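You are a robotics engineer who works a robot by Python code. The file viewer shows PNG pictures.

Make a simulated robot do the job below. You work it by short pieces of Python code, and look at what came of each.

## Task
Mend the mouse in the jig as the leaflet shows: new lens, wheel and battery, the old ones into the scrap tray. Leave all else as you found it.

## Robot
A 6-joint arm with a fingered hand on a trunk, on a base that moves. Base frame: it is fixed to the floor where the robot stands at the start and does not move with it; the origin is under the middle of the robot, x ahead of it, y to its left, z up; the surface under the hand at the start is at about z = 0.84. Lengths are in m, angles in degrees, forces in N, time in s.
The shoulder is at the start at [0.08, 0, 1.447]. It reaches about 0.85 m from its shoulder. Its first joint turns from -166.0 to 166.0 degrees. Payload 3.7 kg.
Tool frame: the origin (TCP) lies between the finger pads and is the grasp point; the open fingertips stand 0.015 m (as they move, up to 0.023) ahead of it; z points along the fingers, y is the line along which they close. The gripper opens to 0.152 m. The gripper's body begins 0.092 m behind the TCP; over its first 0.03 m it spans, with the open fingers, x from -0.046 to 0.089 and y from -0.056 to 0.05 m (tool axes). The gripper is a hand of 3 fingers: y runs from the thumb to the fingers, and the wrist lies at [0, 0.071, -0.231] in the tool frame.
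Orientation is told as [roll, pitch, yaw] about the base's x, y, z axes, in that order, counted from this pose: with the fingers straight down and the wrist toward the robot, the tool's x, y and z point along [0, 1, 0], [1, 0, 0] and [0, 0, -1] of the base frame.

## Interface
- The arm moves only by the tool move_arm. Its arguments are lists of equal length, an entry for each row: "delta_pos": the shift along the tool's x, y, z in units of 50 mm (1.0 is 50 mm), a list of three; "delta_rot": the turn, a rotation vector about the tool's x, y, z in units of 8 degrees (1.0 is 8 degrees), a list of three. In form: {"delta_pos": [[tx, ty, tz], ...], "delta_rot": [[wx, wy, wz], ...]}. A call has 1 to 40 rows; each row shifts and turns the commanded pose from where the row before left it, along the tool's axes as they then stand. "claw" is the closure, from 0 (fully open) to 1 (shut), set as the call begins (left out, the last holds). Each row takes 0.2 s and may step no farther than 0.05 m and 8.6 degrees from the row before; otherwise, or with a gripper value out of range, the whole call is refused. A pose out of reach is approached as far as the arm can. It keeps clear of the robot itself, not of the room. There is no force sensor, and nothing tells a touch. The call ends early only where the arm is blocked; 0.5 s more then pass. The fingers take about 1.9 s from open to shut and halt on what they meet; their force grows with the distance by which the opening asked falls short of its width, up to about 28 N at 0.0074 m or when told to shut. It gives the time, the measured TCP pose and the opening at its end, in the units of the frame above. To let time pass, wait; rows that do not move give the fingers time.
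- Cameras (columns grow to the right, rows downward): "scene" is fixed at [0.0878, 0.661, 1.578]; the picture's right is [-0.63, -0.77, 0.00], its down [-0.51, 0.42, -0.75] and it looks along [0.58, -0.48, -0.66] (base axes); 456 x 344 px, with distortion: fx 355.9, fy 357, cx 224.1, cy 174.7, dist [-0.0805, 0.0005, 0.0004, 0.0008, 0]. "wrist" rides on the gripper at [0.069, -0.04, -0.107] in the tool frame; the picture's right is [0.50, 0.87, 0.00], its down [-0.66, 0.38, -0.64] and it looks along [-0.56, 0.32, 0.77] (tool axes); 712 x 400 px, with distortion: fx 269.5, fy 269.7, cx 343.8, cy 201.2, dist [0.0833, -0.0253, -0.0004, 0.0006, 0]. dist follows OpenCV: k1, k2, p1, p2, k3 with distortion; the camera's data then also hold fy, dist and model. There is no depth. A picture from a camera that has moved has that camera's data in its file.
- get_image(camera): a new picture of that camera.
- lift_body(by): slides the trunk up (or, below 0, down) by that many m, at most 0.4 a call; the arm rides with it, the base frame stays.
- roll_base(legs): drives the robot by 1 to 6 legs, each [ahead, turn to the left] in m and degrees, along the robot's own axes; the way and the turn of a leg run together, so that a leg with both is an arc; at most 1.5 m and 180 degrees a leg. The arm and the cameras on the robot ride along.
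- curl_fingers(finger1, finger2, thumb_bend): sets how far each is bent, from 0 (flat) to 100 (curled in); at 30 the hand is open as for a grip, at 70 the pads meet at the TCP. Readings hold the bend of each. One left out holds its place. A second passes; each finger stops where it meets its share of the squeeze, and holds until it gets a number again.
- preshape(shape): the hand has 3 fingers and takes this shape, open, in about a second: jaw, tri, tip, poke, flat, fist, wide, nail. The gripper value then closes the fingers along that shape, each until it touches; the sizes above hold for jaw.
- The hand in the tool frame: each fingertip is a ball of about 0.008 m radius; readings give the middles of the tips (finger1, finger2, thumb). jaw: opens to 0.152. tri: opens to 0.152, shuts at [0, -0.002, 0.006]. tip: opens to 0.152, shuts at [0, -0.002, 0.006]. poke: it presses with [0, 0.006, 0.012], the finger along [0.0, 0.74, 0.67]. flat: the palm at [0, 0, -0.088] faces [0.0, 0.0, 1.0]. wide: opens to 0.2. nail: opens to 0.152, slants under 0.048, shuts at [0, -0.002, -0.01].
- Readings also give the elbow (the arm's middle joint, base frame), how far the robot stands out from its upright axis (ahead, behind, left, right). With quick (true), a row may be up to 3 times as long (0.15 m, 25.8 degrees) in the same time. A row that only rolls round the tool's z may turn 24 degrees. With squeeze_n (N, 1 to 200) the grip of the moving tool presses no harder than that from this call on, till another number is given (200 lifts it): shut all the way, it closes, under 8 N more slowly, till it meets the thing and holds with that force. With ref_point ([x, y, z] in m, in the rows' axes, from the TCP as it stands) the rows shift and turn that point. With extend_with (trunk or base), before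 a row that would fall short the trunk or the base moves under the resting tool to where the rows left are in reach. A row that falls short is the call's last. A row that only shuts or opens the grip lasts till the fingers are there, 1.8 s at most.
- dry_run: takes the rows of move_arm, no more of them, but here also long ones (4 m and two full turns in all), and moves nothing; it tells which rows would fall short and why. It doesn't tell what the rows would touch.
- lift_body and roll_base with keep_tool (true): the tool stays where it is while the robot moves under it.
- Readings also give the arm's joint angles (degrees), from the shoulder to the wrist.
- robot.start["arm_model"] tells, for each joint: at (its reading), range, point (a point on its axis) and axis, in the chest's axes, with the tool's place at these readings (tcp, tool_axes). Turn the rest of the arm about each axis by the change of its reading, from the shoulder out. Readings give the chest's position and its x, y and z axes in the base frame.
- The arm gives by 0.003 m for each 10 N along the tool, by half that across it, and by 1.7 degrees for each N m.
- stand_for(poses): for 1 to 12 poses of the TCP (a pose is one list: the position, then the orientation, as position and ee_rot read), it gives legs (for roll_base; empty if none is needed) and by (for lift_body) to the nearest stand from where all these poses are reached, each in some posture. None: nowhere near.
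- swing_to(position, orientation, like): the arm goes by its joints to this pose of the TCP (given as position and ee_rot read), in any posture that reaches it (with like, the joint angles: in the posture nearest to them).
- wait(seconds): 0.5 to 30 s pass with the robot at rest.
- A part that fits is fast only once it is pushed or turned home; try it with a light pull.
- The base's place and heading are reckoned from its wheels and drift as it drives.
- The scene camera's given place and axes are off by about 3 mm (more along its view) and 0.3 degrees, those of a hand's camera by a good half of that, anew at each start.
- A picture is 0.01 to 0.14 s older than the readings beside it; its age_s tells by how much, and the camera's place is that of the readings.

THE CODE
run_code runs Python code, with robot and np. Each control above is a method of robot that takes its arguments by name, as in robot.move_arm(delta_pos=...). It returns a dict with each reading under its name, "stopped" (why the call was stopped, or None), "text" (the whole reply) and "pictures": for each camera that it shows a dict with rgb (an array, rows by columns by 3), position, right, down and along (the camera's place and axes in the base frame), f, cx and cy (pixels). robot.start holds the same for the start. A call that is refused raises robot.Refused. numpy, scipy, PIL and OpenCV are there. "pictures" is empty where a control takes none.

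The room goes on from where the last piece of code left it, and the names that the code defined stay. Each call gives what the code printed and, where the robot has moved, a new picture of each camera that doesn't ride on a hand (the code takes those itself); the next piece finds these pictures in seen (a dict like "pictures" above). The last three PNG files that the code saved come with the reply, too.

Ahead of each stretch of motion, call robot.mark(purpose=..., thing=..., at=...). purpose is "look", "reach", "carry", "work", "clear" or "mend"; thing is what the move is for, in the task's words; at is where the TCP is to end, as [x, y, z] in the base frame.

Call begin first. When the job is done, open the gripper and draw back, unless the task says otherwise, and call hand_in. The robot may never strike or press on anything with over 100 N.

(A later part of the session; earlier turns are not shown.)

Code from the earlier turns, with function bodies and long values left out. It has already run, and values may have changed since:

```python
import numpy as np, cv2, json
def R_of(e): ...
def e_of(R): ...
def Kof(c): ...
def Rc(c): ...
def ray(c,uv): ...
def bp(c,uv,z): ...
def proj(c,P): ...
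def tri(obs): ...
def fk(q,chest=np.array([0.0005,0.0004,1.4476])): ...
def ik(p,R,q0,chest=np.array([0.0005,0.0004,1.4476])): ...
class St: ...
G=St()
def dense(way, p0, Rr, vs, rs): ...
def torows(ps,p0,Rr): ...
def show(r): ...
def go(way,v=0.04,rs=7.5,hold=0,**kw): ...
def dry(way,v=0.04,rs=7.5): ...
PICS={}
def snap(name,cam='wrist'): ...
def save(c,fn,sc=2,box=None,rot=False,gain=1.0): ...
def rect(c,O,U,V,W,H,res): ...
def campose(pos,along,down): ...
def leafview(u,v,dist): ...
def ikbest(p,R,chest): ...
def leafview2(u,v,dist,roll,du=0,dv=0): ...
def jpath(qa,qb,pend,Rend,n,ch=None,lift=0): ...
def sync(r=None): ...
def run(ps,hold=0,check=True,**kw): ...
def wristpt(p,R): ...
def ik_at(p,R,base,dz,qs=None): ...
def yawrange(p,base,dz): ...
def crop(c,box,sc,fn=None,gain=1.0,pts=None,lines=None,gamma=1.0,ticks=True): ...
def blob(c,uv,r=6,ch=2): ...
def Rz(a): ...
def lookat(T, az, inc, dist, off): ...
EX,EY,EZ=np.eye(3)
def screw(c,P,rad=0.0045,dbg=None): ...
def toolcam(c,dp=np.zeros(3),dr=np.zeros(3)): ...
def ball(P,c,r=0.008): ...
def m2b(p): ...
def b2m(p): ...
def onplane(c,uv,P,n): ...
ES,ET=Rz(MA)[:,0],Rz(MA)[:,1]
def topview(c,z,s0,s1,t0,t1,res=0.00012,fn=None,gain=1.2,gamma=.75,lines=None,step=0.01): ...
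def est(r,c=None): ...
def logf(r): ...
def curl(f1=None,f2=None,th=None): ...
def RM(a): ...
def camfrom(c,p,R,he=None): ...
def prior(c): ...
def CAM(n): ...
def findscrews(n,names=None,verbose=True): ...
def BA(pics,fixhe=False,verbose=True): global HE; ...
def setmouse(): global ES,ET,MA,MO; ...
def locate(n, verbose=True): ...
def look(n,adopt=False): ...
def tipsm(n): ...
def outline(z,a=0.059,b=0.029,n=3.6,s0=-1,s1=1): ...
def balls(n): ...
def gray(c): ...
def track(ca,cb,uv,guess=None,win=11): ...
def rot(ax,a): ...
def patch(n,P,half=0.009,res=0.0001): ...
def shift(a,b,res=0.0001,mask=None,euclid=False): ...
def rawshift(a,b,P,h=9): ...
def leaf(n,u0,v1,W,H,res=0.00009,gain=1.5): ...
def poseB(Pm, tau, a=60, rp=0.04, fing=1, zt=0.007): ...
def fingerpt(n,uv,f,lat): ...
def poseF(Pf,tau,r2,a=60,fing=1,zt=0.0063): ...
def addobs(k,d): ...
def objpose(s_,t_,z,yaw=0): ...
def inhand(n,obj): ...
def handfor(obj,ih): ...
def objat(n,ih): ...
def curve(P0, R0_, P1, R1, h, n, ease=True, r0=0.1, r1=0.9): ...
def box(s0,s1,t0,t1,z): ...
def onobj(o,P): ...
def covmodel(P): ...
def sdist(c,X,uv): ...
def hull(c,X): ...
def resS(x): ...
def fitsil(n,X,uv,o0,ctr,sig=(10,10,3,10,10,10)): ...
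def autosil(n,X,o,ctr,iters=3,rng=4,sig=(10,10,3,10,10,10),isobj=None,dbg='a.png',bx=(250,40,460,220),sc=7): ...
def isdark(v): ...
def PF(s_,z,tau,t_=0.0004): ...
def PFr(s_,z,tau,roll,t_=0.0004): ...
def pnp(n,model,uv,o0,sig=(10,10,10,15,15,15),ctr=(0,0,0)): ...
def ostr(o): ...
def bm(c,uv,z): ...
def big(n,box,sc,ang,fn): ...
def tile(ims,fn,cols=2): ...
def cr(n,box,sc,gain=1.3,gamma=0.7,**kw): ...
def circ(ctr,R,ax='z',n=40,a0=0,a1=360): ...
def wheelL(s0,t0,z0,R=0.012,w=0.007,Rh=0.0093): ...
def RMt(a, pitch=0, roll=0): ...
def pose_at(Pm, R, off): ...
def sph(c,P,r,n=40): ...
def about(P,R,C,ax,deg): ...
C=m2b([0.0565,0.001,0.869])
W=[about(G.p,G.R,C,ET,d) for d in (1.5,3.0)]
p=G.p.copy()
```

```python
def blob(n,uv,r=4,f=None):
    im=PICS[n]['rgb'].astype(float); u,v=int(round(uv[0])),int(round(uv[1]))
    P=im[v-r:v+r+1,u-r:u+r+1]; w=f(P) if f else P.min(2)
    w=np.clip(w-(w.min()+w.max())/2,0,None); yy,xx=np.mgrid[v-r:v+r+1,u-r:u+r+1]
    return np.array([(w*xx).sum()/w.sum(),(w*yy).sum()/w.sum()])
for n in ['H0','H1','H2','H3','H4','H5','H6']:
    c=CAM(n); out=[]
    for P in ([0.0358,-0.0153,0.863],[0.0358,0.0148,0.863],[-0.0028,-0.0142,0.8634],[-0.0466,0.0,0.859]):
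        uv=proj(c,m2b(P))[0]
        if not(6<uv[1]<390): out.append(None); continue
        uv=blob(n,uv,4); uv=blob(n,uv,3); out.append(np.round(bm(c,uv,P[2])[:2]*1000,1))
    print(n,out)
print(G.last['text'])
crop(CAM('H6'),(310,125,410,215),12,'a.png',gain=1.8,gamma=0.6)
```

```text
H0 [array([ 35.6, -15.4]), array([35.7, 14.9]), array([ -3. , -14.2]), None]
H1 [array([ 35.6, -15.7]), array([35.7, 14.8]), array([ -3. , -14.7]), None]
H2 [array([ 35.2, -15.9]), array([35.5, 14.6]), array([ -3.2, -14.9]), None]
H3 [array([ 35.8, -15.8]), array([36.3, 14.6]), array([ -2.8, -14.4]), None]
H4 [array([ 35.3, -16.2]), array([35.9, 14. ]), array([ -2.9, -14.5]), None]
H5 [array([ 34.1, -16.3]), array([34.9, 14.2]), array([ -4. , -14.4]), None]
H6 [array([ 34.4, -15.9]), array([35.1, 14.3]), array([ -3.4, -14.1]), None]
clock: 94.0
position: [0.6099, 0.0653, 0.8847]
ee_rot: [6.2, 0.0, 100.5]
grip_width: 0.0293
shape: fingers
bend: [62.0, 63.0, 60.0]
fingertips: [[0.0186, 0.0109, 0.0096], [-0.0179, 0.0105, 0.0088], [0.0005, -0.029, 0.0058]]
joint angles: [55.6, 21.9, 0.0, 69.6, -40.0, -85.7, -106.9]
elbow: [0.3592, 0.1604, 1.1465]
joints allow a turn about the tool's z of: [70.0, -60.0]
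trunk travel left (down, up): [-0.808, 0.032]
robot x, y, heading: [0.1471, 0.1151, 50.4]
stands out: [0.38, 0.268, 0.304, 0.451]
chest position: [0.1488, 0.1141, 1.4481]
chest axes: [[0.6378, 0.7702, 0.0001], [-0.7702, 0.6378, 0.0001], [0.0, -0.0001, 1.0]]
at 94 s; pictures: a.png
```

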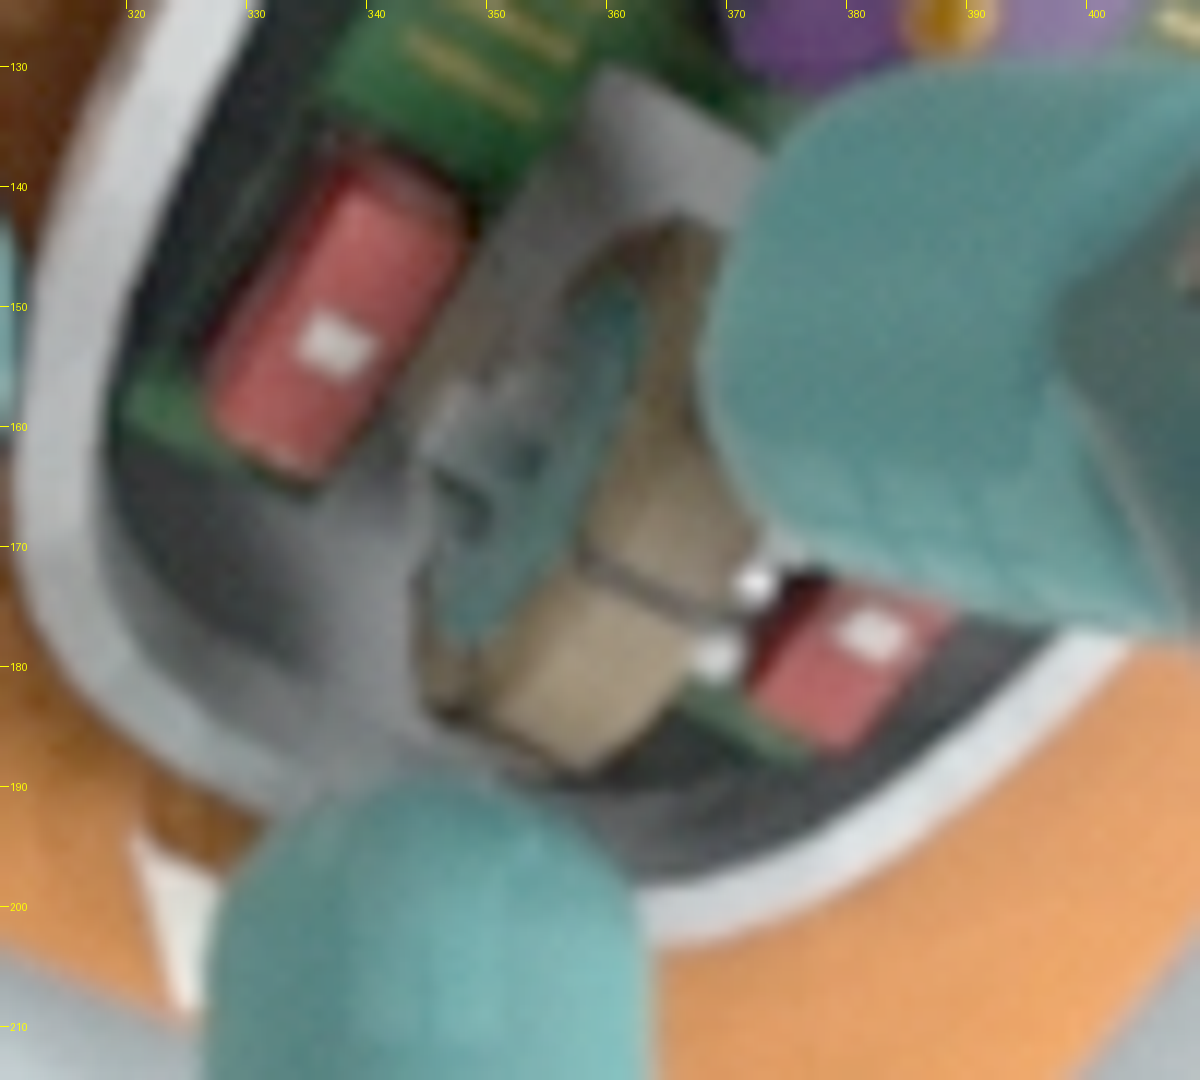

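```python
r=robot.wait(seconds=1.0); G.last=r
print(r['position'],r['fingertips'],r['bend'])
c=look('H7'); print(tipsm('H7'))
c=CAM('H7'); T=m2b(tipsm('H7'))
crop(c,(310,110,430,230),9,'a.png',gain=1.8,gamma=0.6,lines=[sph(c,t,0.008) for t in T]+wheelL(0.036,-0.0005,0.863))
```

```text
[0.6101, 0.0653, 0.8848] [[0.0186, 0.0109, 0.0096], [-0.0179, 0.0105, 0.0088], [0.0005, -0.029, 0.0058]] [62.0, 63.0, 60.0]
H7 {'jFL': array([0.2, 1.1]), 'r1': array([-0.5,  0.6])}
 located H7 corr [-0.5 -0.4 -0.2  0.2  0.2  0.5] cost 3.2 mouse frame [ 0.0389 -0.0098  0.8851] rot [ 6.16 -0.11 90.1 ] off G [ 1.4  0.5 -0.9]
[[ 0.0193  0.0011  0.8775]
 [ 0.0557  0.0007  0.8744]
 [ 0.0378 -0.0388  0.8793]]
at 95 s; pictures: scene, a.png
```

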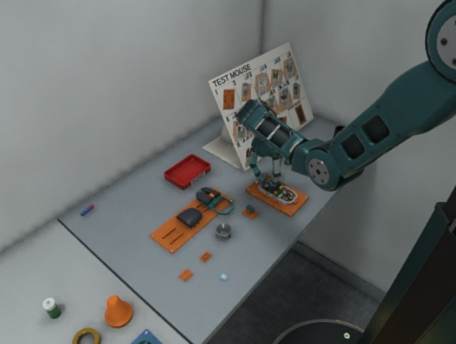

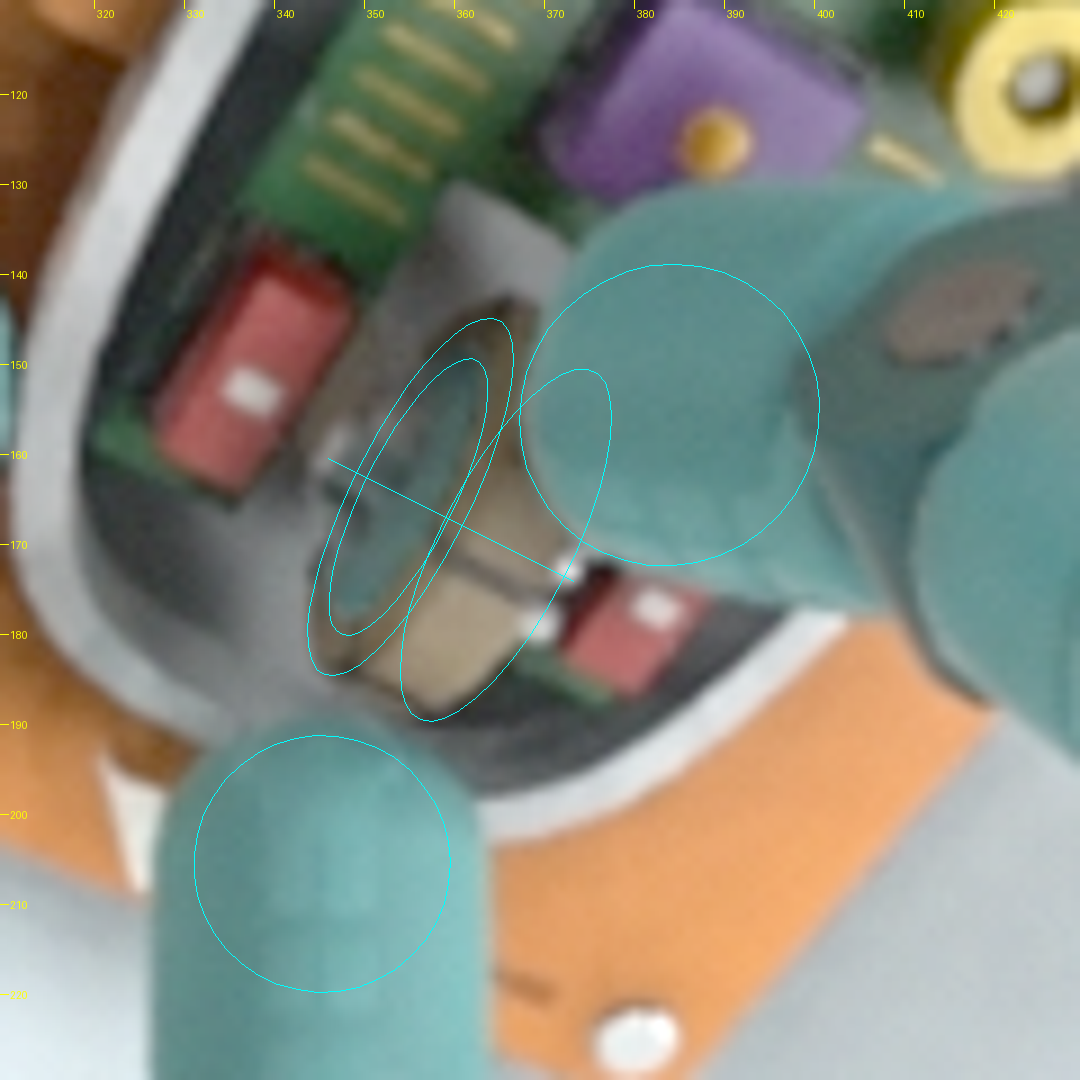

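```python
tile([cr(n,(330,170,375,210),13,gain=2.6,gamma=0.7) for n in ['H3','H4','H5','H7']],'a.png')
tile([cr(n,(360,110,480,200),5,gain=1.6,gamma=0.7) for n in ['H1','H2','H4','H7']],'b.png')
print(robot.start.keys()); print(robot.start['text'][:3000])
```

```text
dict_keys(['stopped', 'text', 'clock', 'position', 'ee_rot', 'grip_width', 'shape', 'bend', 'fingertips', 'joint angles', 'elbow', 'trunk travel left (down, up)', 'robot x, y, heading', 'stands out', 'chest position', 'chest axes', 'pictures', 'arm_model'])
clock: 0.0
position: [0.5159, -0.1396, 0.9225]
ee_rot: [0.0, -0.1, 0.2]
grip_width: 0.1518
shape: jaw
bend: [30.0, 30.0, 30.0]
fingertips: [[0.0727, 0.042, 0.0061], [-0.0726, 0.0414, 0.0062], [0.0, -0.0841, 0.0062]]
joint angles: [15.4, 48.7, 0.0, 27.9, -10.9, -115.2, -16.6]
elbow: [0.3516, -0.0731, 1.2495]
trunk travel left (down, up): [-0.808, 0.032]
robot x, y, heading: [0.0002, 0.0049, 0.0]
stands out: [0.645, 0.268, 0.304, 0.304]
chest position: [0.0005, 0.0004, 1.4476]
chest axes: [[1.0, 0.0, 0.0], [0.0, 1.0, 0.0], [0.0, 0.0, 1.0]]
at 95 s; pictures: a.png, b.png
```

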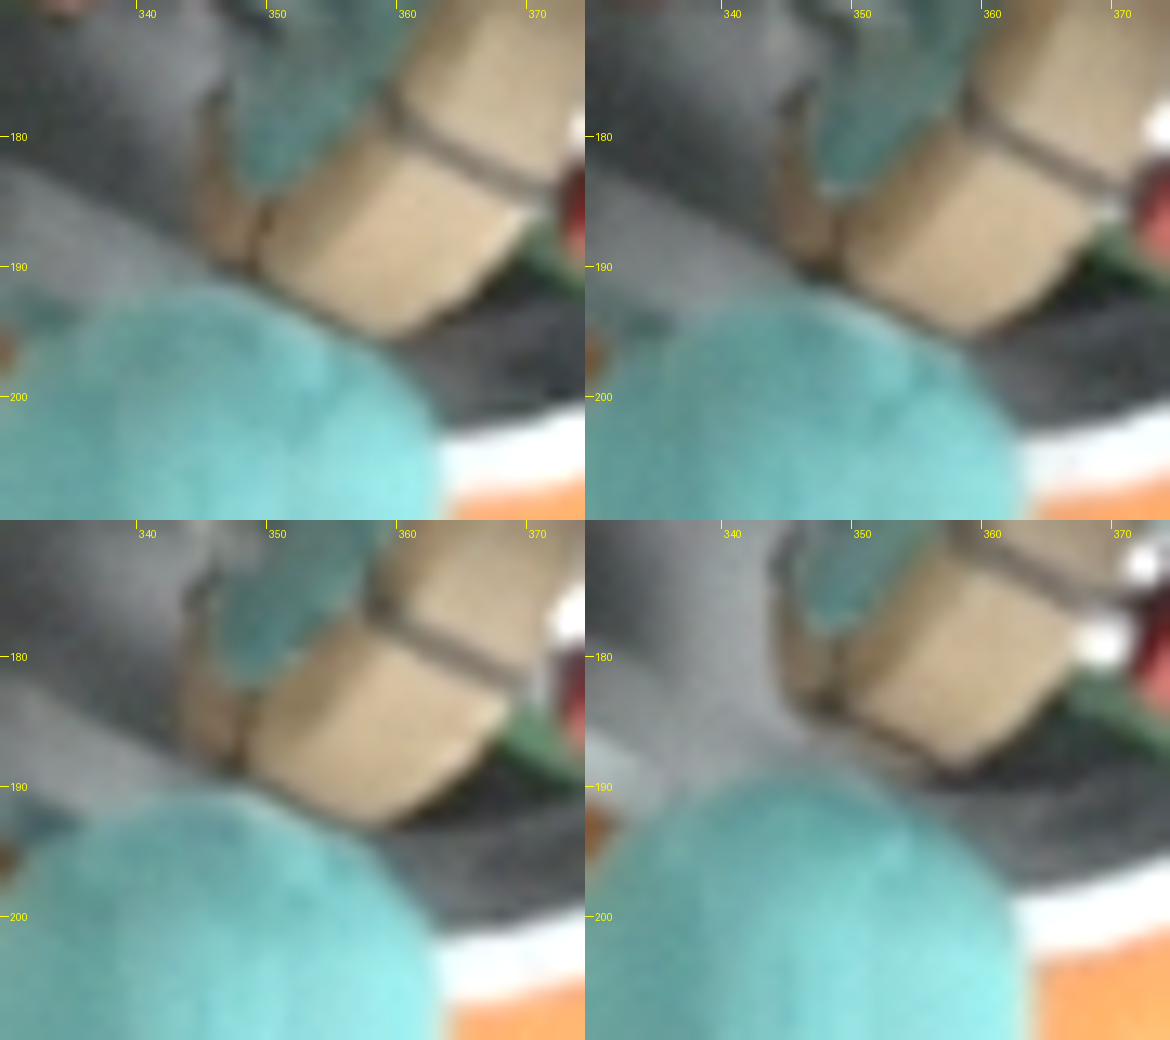

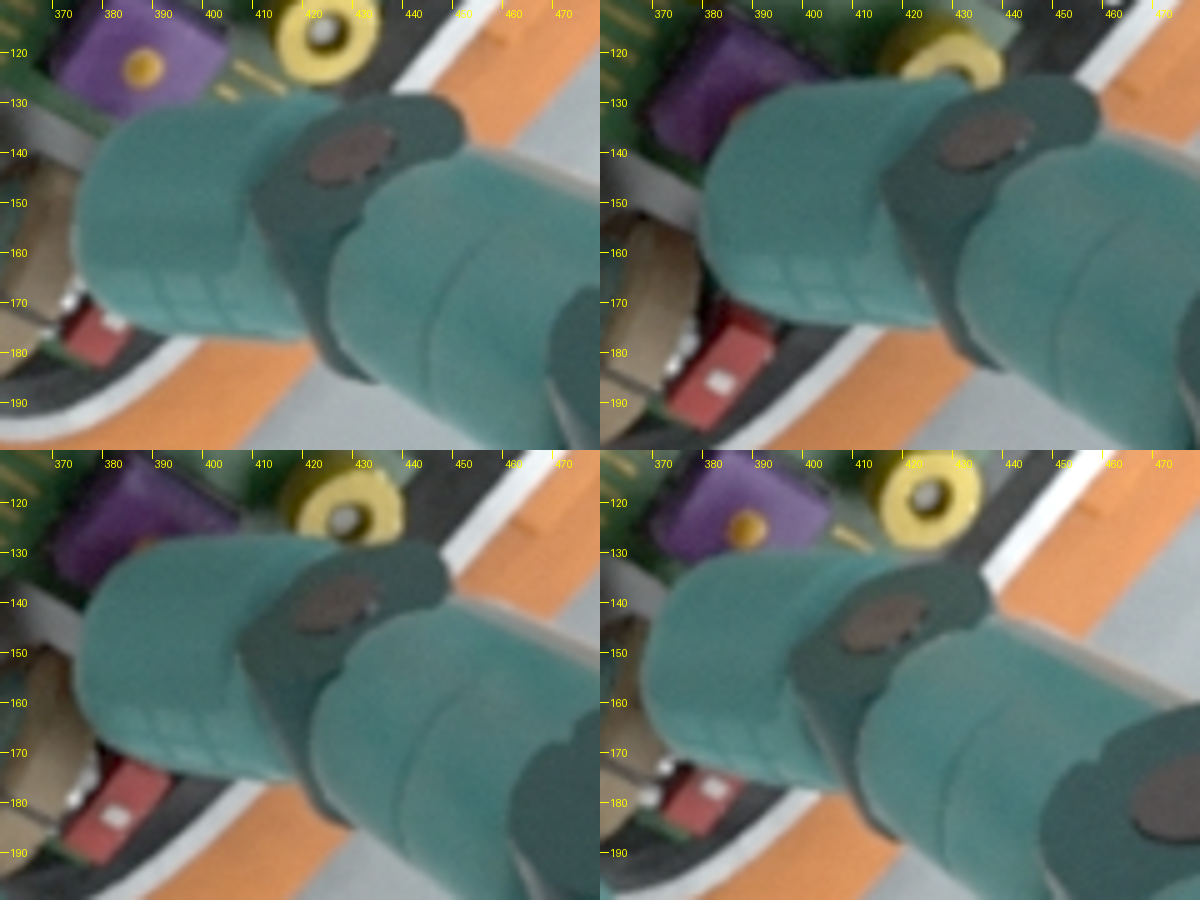

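```python
robot.mark(purpose='mend',thing='old wheel',at=[float(x) for x in m2b([0.037,-0.0115,0.8786])])
r=curl(f1=60.8,f2=60.3)
c=look('H8'); print(tipsm('H8'))
Rw=RMt(90,4.5)
PW=pose_at([0.0365,-0.0002,0.8722],Rw,[0,0.0115,0.006])
r=run([((G.p+PW[0])/2,Rw),PW],hold=1,squeeze_n=28)
c=look('H9'); print(tipsm('H9'))
tile([cr(n,(290,110,430,250),5,lines=wheelL(0.036,-0.0005,0.863)) for n in ('H8','H9')],'a.png')
```

```text
t 96.2 pos [0.61, 0.0654, 0.8847] rot [6.2, -0.1, 100.5] w 0.0353 q [55.6, 21.9, 0.0, 69.5, -40.0, -85.7, -106.8] chest 1.4481 stopped None
  err mm [ 2.6  1.1 -1.3] deg [-0.04  0.31  0.13] tips [[0.0262, 0.0149, 0.0088], [-0.0237, 0.0149, 0.0078], [0.0005, -0.029, 0.0058]] bend [58.0, 59.0, 60.0]
[(58.0, np.float64(0.0301), 0.0088), (59.0, np.float64(0.028), 0.0078), (60.0, np.float64(0.029), 0.0058)]
H8 {'jFL': array([0.3, 1. ]), 'r1': array([-0.5,  0.7])}
 located H8 corr [-0.4 -0.4 -0.2  0.1  0.2  0.6] cost 3.4 mouse frame [ 0.0388 -0.0098  0.885 ] rot [ 6.16 -0.11 90.11] off G [ 1.3  0.5 -1. ]
[[ 0.0118  0.0051  0.8791]
 [ 0.0615  0.0052  0.8747]
 [ 0.0377 -0.0388  0.8792]]
t 97.1 pos [0.6084, 0.0631, 0.8782] rot [4.8, 0.0, 100.4] w 0.0334 q [56.0, 20.9, 0.0, 69.5, -39.8, -83.6, -105.6] chest 1.4481 stopped None
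  err mm [1.1 0.6 0. ] deg [-0.05  0.3   0.01] tips [[0.0247, 0.0138, 0.0074], [-0.0242, 0.0142, 0.0054], [0.0005, -0.029, 0.0058]] bend [60.0, 60.0, 59.0]
H9 {'jFL': array([-0.2,  0.3])}
 located H9 corr [-0.2 -0.  -0.1 -0.1  0.1  0.1] cost 0.2 mouse frame [ 0.0375 -0.0117  0.8777] rot [ 4.72  0.03 90.01] off G [ 0.5  0.1 -0.5]
[[ 0.0122  0.0021  0.8724]
 [ 0.0611  0.0025  0.8703]
 [ 0.0365 -0.0407  0.872 ]]
at 97 s; pictures: scene, a.png
```

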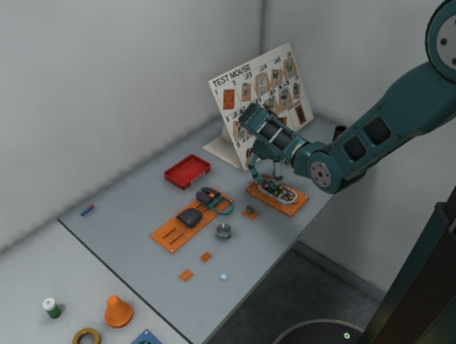

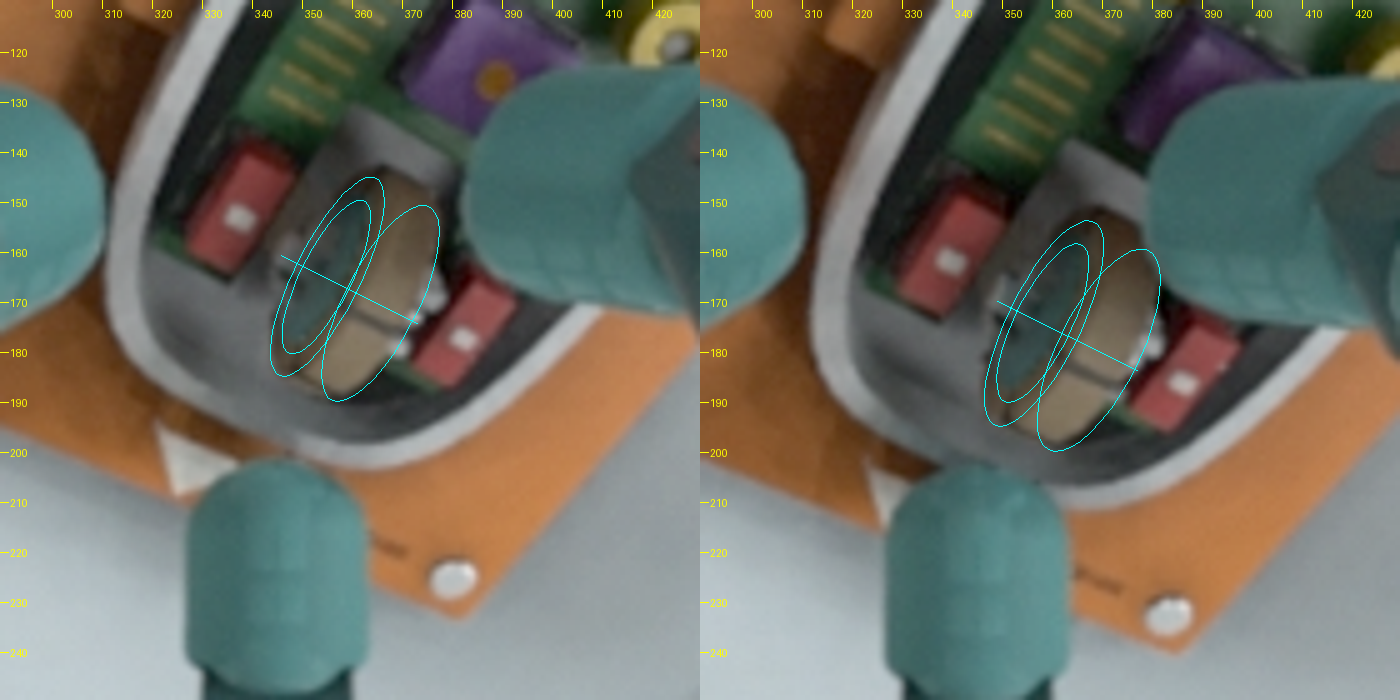

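```python
robot.mark(purpose='reach',thing='old wheel',at=[float(x) for x in G.p])
r=curl(f1=67,f2=67)
c=look('I0'); print(tipsm('I0'))
tile([cr(n,(290,110,430,250),5,lines=wheelL(0.036,-0.0005,0.863)) for n in ('H9','I0')],'a.png')
```

```text
t 98.2 pos [0.6088, 0.0646, 0.8819] rot [4.9, 0.0, 100.5] w 0.029 q [55.9, 21.2, 0.0, 69.8, -39.7, -84.1, -106.1] chest 1.4479 stopped None
  err mm [1.5 2.1 3.7] deg [-0.07  0.39  0.11] tips [[0.0189, 0.0115, 0.0104], [-0.014, 0.008, 0.0083], [0.0005, -0.029, 0.0058]] bend [61.0, 65.0, 59.0]
[(61.0, np.float64(0.0221), 0.0104), (65.0, np.float64(0.0161), 0.0083), (59.0, np.float64(0.029), 0.0058)]
I0 {'jFL': array([1. , 1.3])}
 located I0 corr [-0.  -0.8 -0.5 -0.5  0.1 -0.1] cost 2.8 mouse frame [ 0.0381 -0.011   0.8816] rot [ 4.84  0.05 90.15] off G [1.  0.9 3.4]
[[ 0.0183  0.0004  0.8728]
 [ 0.0513 -0.003   0.8721]
 [ 0.0372 -0.04    0.8759]]
at 98 s; pictures: scene, a.png
```

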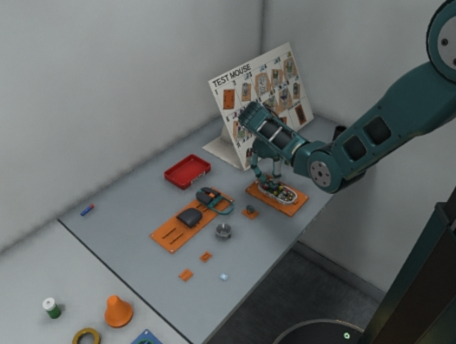

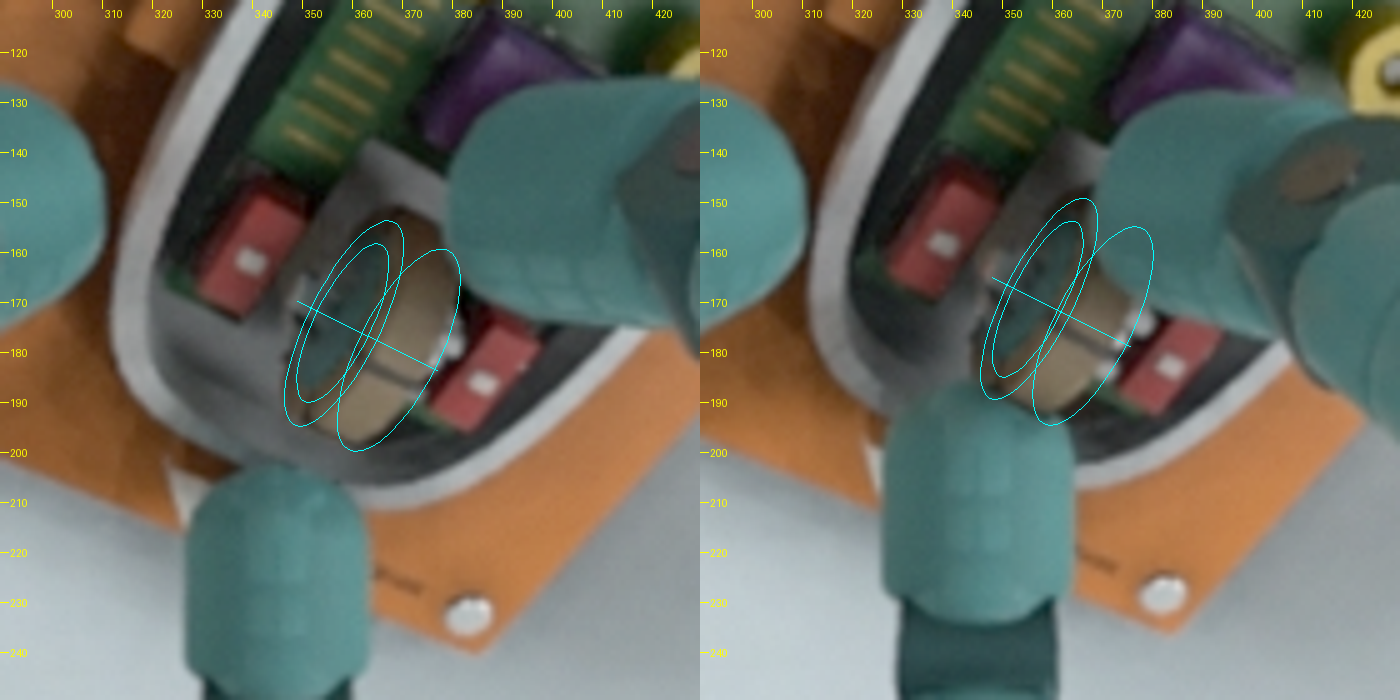

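```python
robot.mark(purpose='work',thing='old wheel',at=[float(x) for x in G.p+[0,0,0.02]])
p=G.p.copy()
r=run([(p+[0,0,0.004],G.R),(p+[0,0,0.008],G.R)],hold=1)
c=look('I1'); print(tipsm('I1'))
tile([cr(n,(290,110,430,250),5,lines=wheelL(0.036,-0.0005,0.863)) for n in ('I0','I1')],'a.png')
```

```text
t 99.0 pos [0.6085, 0.0639, 0.8841] rot [4.8, 0.0, 100.5] w 0.0298 q [56.0, 20.8, 0.0, 71.2, -39.6, -84.9, -106.7] chest 1.4475 stopped None
  err mm [ 1.2  1.4 -2.1] deg [-0.05  0.3   0.11] tips [[0.02, 0.0111, 0.0111], [-0.0139, 0.0073, 0.0079], [0.0005, -0.029, 0.0058]] bend [61.0, 66.0, 60.0]
I1 {'jFL': array([-0.7, -0.4]), 'r1': array([-1.4, -0.7])}
 located I1 corr [-0.3  0.3  0.5  1.   0.   0.7] cost 3.5 mouse frame [ 0.0382 -0.0111  0.8846] rot [ 4.73 -0.06 90.1 ] off G [ 1.1  0.8 -1.6]
[[ 0.0174 -0.      0.8752]
 [ 0.0514 -0.0037  0.8755]
 [ 0.0373 -0.0401  0.8788]]
at 99 s; pictures: scene, a.png
```

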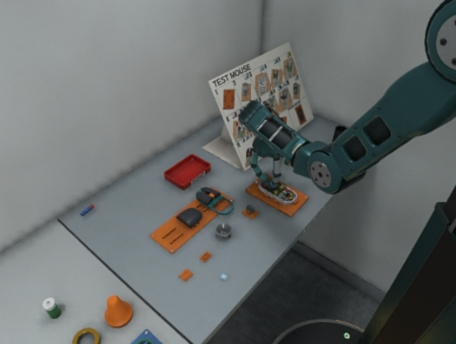

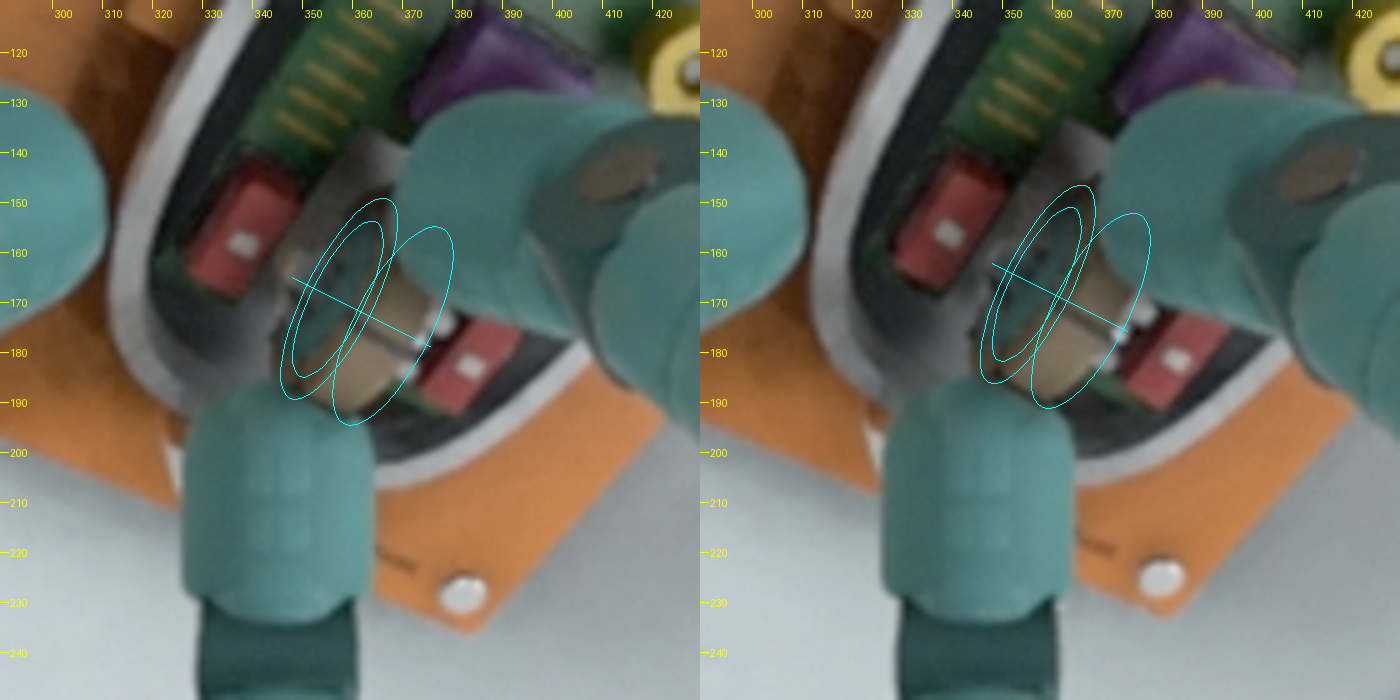

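```python
def shellpts(n,pts=None):
    c=CAM(n); out=[]
    for P in pts or ([0.0352,-0.0158,0.863],[0.0355,0.0145,0.863],[-0.003,-0.0143,0.8634],[-0.003,0.0142,0.8634],[-0.0396,0.0142,0.859]):
        uv=proj(c,m2b(P))[0]
        if not(7<uv[1]<390): out.append(None); continue
        try:
            uv=blob(n,uv,5); uv=blob(n,uv,3); out.append(np.round(bm(c,uv,P[2])[:2]*1000,1))
        except: out.append(None)
    return out
for n in ['H0','H8','H9','I0','I1']: print(n,shellpts(n), b2m(CAM(n)['position']))
tile([cr(n,(290,0,530,250),3) for n in ('I0','I1')],'a.png')
```

```text
H0 [array([ 35.6, -15.4]), array([35.7, 14.9]), array([ -3. , -14.2]), array([-2.8, 13.4]), array([-39.3,  14.2])] [-0.0386 -0.0409  1.011 ]
H8 [array([ 34.3, -15.9]), array([35.2, 14.4]), array([ -3.4, -14. ]), array([-3. , 13.4]), array([-39.3,  14.9])] [-0.0174 -0.05    0.9971]
H9 [array([ 34.2, -16.3]), array([35. , 14.1]), array([ -3.9, -14.5]), array([-4.3, 12.3]), array([-39.9,  14.7])] [-0.0216 -0.0515  0.9885]
I0 [array([ 35.1, -16.2]), array([36. , 14.2]), array([ -3.5, -14.3]), array([-2.9, 13.2]), array([-39.5,  15. ])] [-0.0207 -0.051   0.9925]
I1 [array([ 35.2, -15.5]), array([36.5, 15.8]), array([ -4. , -14.2]), array([-3.2, 13.6]), array([-40. ,  15.4])] [-0.0208 -0.0512  0.9953]
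at 99 s; pictures: a.png
```

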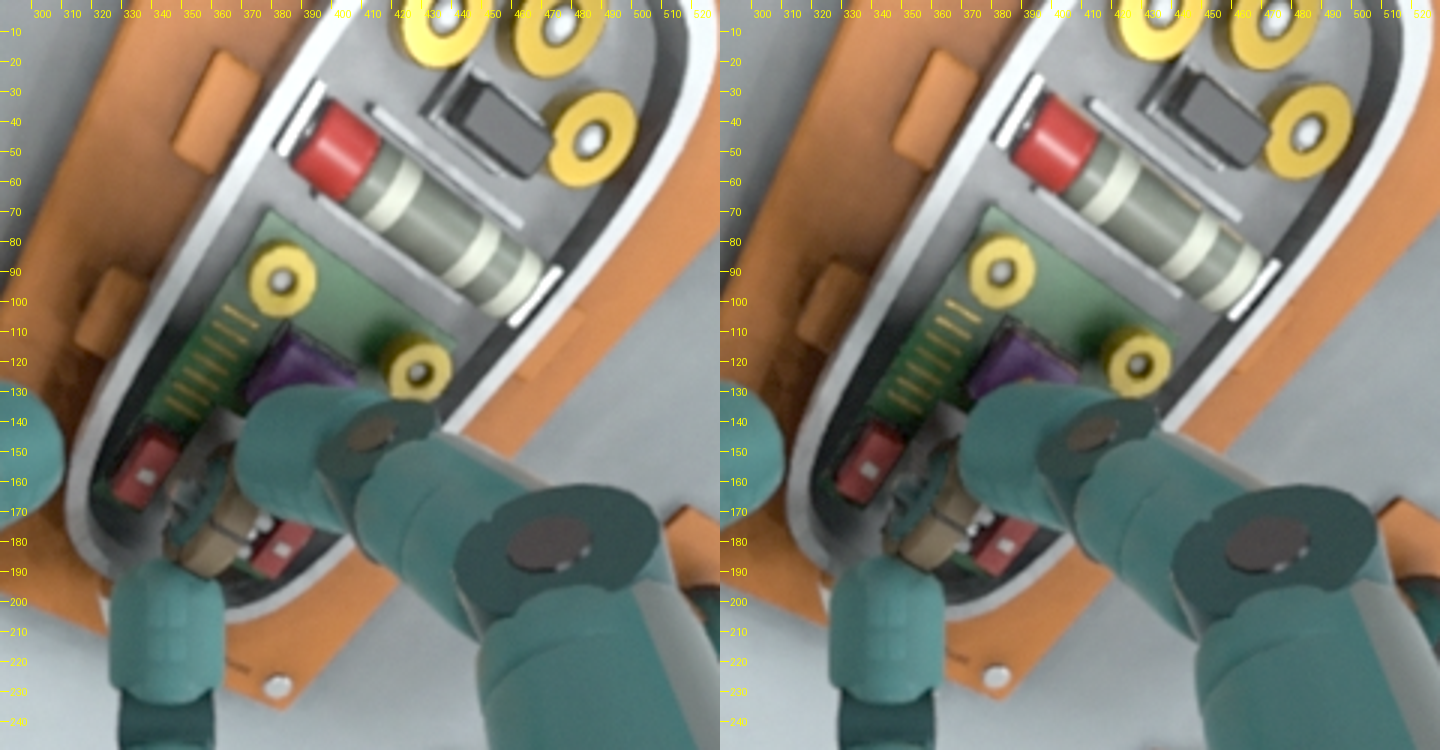

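```python
p=G.p.copy()
r=run([(p+[0,0,0.005],G.R)],hold=1)
c=look('I2'); print(tipsm('I2')); print(shellpts('I2'))
tile([cr(n,(290,110,430,250),5,lines=wheelL(0.036,-0.0005,0.863)) for n in ('I1','I2')],'a.png')
tile([cr(n,(290,0,530,250),3) for n in ('I1','I2')],'b.png')
```

```text
t 99.6 pos [0.6083, 0.0619, 0.8904] rot [4.8, 0.1, 100.4] w 0.0299 q [56.0, 20.7, 0.0, 72.4, -39.6, -85.7, -107.3] chest 1.4476 stopped None
  err mm [ 1.  -0.6 -0.8] deg [-0.15  0.28  0.01] tips [[0.02, 0.0121, 0.0112], [-0.0131, 0.0064, 0.0067], [0.0005, -0.029, 0.0058]] bend [60.0, 66.0, 60.0]
I2 {'jFL': array([ 0.1, -0.4]), 'r1': array([-0.4, -0.4])}
 located I2 corr [ 0.1  0.1  0.3  0.4 -0.1  0.3] cost 0.9 mouse frame [ 0.0375 -0.0121  0.8902] rot [ 4.77  0.05 90.08] off G [ 0.6 -0.3 -1. ]
[[ 0.0166 -0.      0.8807]
 [ 0.05   -0.0057  0.8824]
 [ 0.0366 -0.0411  0.8845]]
[array([ 36.2, -15.3]), array([37.7, 17. ]), array([ -4.5, -14. ]), array([-3.2, 15.2]), array([-40.7,  16.3])]
at 100 s; pictures: scene, a.png, b.png
```

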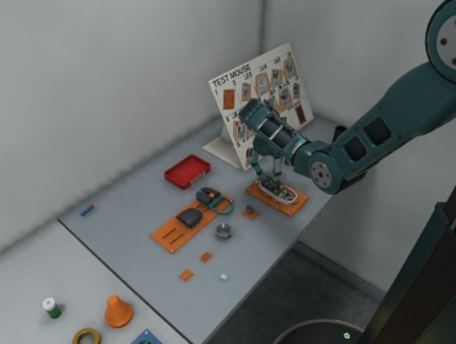

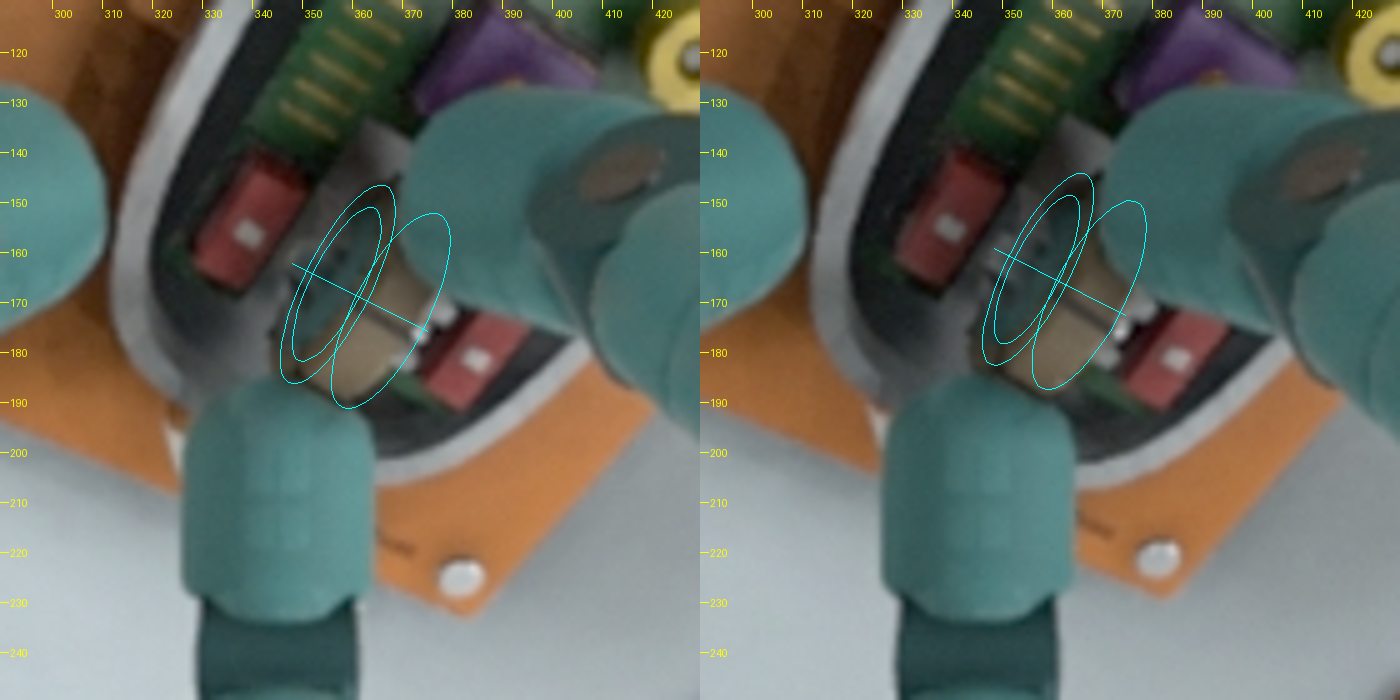

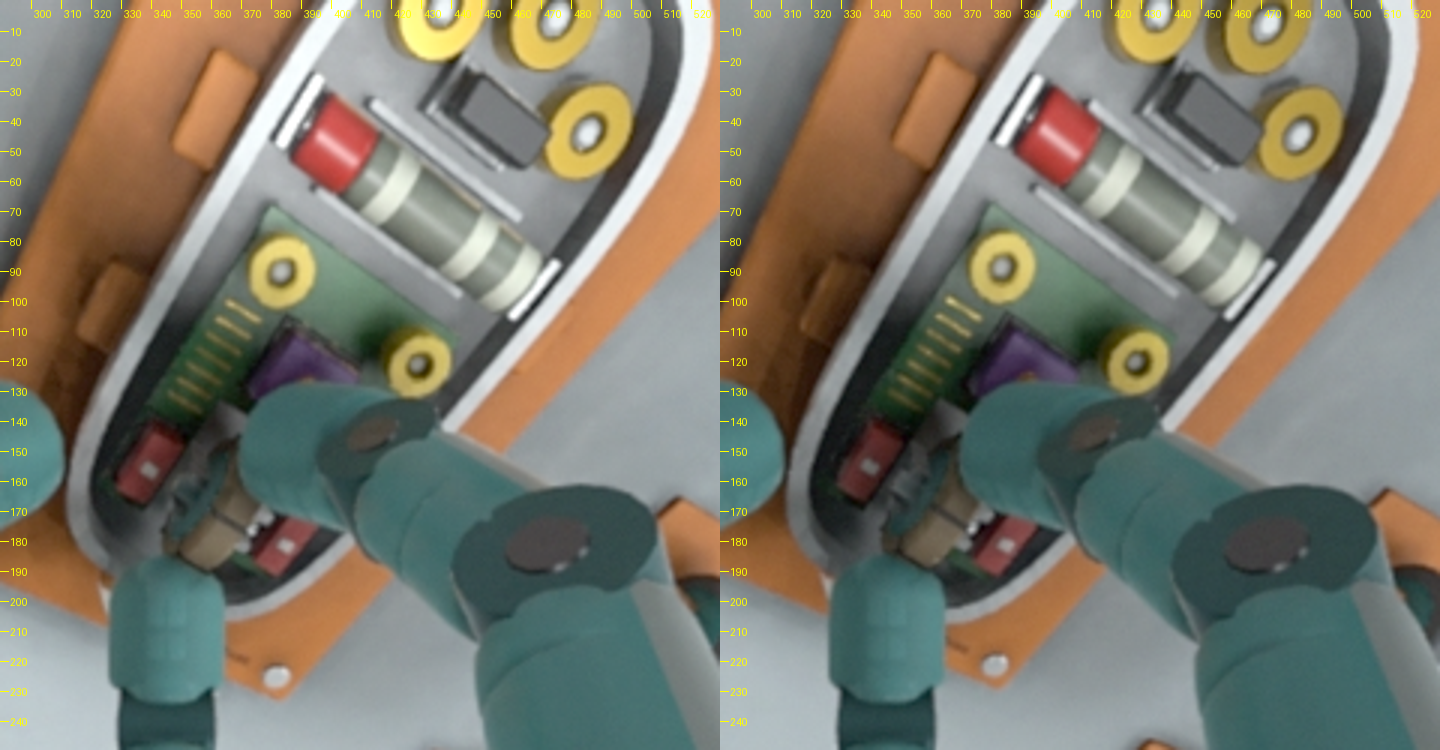

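```python
robot.mark(purpose='mend',thing='old wheel',at=[float(x) for x in G.p+[0,0,-0.013]])
p0,R0=G.p.copy(),G.R.copy()
C=m2b([0.0335,-0.002,0.88])
W=[]
for dz,dt,yw in [(-0.004,0.0012,0),(-0.008,0.0013,1.5),(-0.011,0.0013,3.5),(-0.0135,0.0013,5)]:
    P,R=about(p0,R0,C,EZ,yw); W.append((P+ET*dt+[0,0,dz],R))
r=run(W,hold=1)
c=look('I3'); print(tipsm('I3')); print(shellpts('I3'))
tile([cr(n,(290,110,430,250),5,lines=wheelL(0.036,-0.0005,0.863)) for n in ('I2','I3')],'a.png')
tile([cr(n,(290,0,530,250),3) for n in ('I0','I3')],'b.png')
```

```text
t 101.1 pos [0.6095, 0.0656, 0.8837] rot [5.1, -0.1, 105.3] w 0.0293 q [55.7, 20.3, 0.0, 71.5, -39.0, -82.1, -110.3] chest 1.4478 stopped None
  err mm [1.7 1.3 6. ] deg [  3.42   4.71 100.23] tips [[0.0187, 0.0117, 0.0107], [-0.0138, 0.0069, 0.006], [0.0005, -0.029, 0.0058]] bend [61.0, 66.0, 59.0]
I3 {}
 located I3 corr [0. 0. 0. 0. 0. 0.] cost 0.0 mouse frame [0.009  0.005  0.8843] rot [ 2.67  1.41 44.76] off G [-31.    9.7   6.6]
[[-0.0122 -0.0041  0.876 ]
 [ 0.0106  0.02    0.8774]
 [ 0.0319 -0.0122  0.8771]]
[array([ 34.2, -19. ]), array([36.9, 17.8]), array([ -0.2, -17.3]), array([-3.2, 16.5]), array([-40.6,  11. ])]
at 101 s; pictures: scene, a.png, b.png
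```

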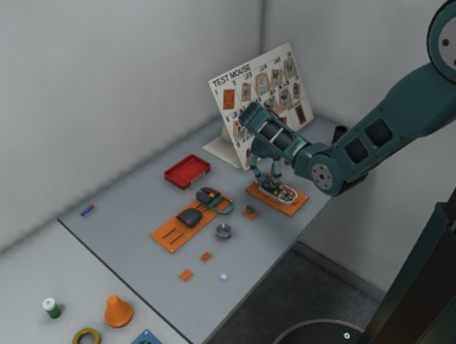

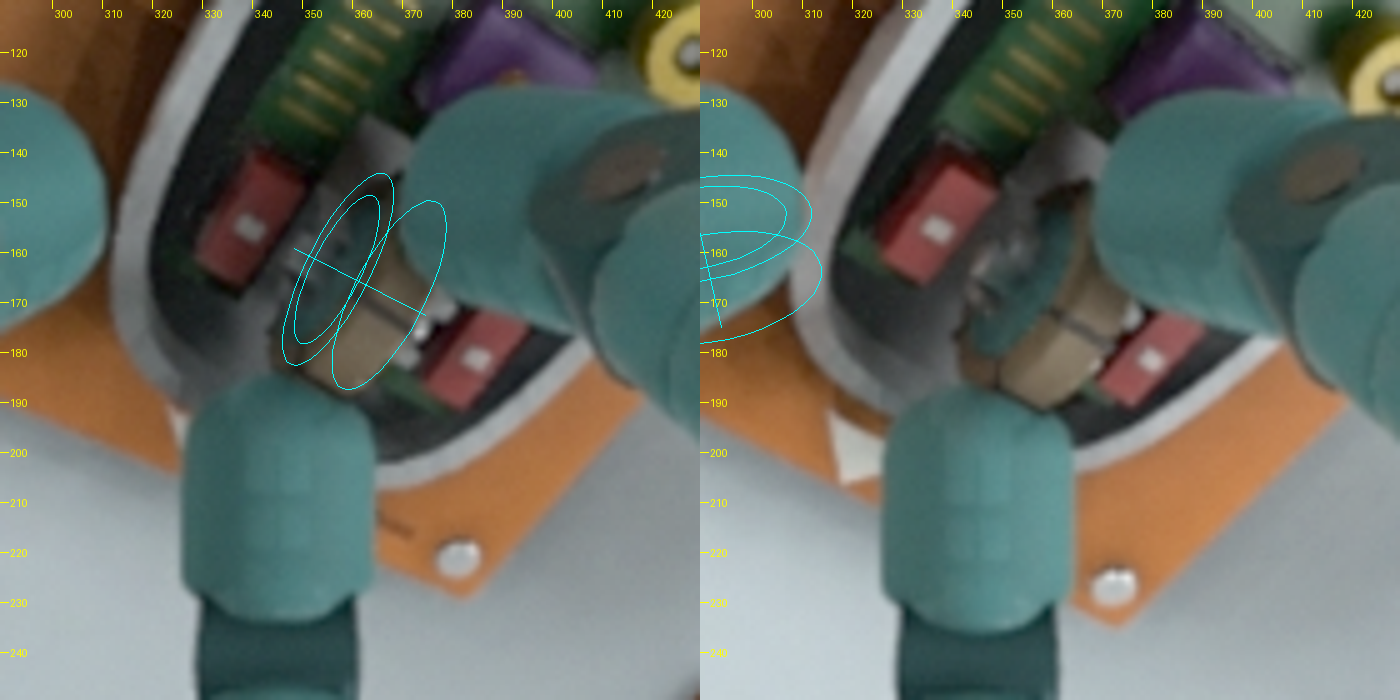

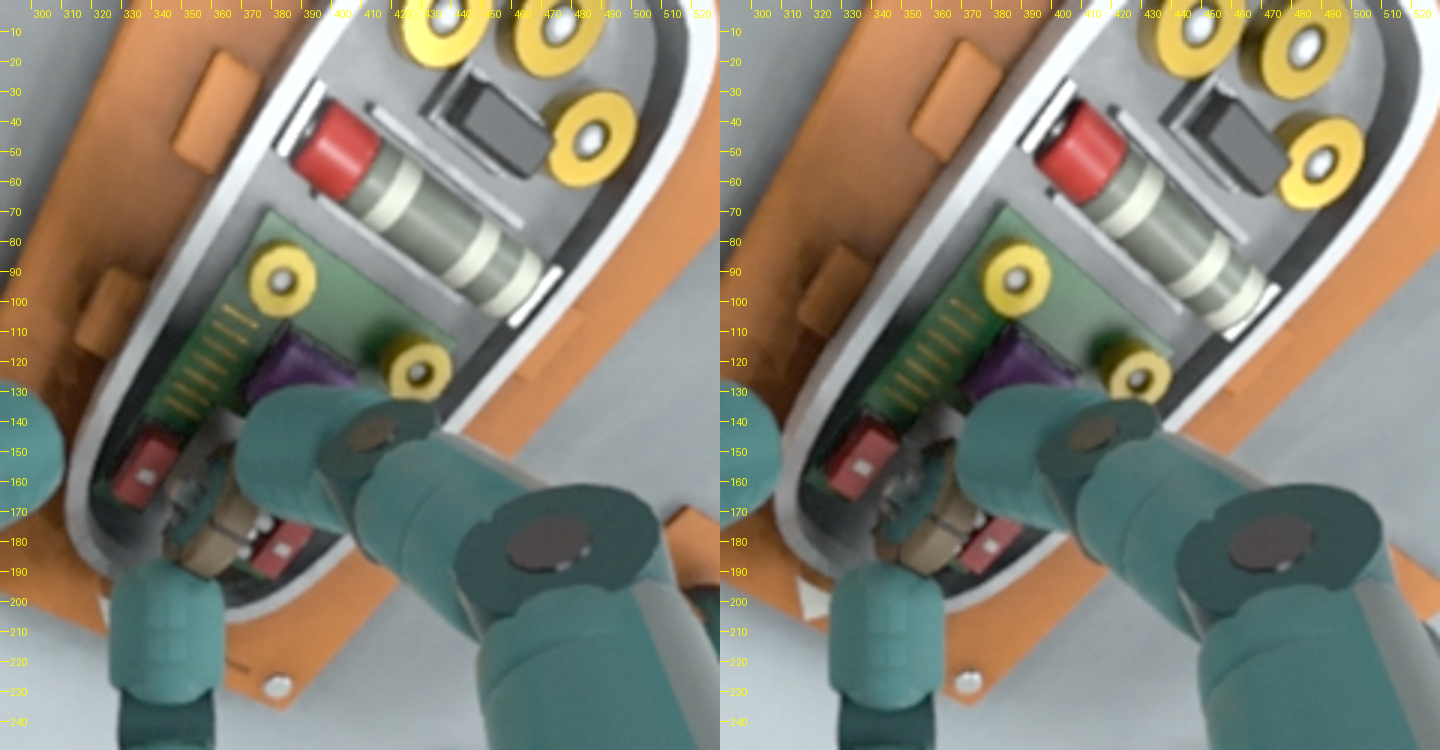

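```python
R0=np.array([[0,1,0],[1,0,0],[0,0,-1.]])
import dis,types
used=set()
def gl(co):
    for i in dis.get_instructions(co):
        if i.opname=='LOAD_GLOBAL': used.add(i.argval)
    for k in co.co_consts:
        if isinstance(k,types.CodeType): gl(k)
for k,v in list(globals().items()):
    if isinstance(v,types.FunctionType) and v.__module__ in (None,'__main__',globals().get('__name__')): gl(v.__code__)
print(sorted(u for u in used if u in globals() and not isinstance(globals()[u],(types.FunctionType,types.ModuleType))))
print(e_of(G.R))
c=look('I3'); print(tipsm('I3')); print(shellpts('I3'))
```

```text
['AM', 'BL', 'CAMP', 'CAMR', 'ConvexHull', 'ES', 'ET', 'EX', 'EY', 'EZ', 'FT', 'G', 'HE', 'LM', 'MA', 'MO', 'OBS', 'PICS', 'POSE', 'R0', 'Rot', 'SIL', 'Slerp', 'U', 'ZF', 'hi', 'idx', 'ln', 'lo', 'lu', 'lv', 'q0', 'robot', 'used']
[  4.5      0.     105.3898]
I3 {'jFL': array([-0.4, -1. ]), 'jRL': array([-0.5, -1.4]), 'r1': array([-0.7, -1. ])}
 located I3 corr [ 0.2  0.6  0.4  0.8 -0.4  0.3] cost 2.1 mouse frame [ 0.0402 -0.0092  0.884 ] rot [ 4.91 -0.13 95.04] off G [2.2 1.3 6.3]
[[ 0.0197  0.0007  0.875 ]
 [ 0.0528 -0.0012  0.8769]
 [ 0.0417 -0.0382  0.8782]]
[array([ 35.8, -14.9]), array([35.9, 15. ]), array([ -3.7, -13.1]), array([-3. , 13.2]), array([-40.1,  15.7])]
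at 101 s; pictures: none, as the robot has not moved
```

```python
robot.mark(purpose='work',thing='old wheel',at=[float(x) for x in G.p+[0,0,0.0105]])
p=G.p.copy()
r=run([(p+[0,0,0.0105]+ES*0.001,G.R)],hold=1)
c=look('I4'); print(tipsm('I4')); print(shellpts('I4'))
tile([cr(n,(290,110,430,250),5,lines=wheelL(0.036,-0.0,0.863)) for n in ('I3','I4')],'a.png')
```

```text
t 102.3 pos [0.6092, 0.0651, 0.8886] rot [4.6, -0.1, 105.4] w 0.0276 q [55.7, 19.9, 0.0, 73.3, -38.9, -82.8, -111.0] chest 1.4478 stopped None
  err mm [0.4 0.6 0.4] deg [0.07 0.12 0.01] tips [[0.0172, 0.0102, 0.0101], [-0.0136, 0.0071, 0.0066], [0.0005, -0.029, 0.0058]] bend [62.0, 67.0, 59.0]
I4 {'jFL': array([ 0.6, -0. ]), 'jRL': array([-0.4,  0.7]), 'r1': array([ 0., -0.])}
 located I4 corr [-0.  -0.4  0.3 -0.   0.4 -0.1] cost 1.8 mouse frame [ 0.0397 -0.0093  0.8882] rot [ 4.62 -0.1  95.01] off G [0.7 0.9 0. ]
[[ 0.0209 -0.0007  0.8796]
 [ 0.052  -0.0011  0.8806]
 [ 0.0412 -0.0383  0.8824]]
[array([ 36.4, -15.1]), array([36.9, 15.5]), array([ -3.1, -12.9]), array([-3.3, 13.5]), array([-39.3,  16.3])]
at 103 s; pictures: scene, a.png
```

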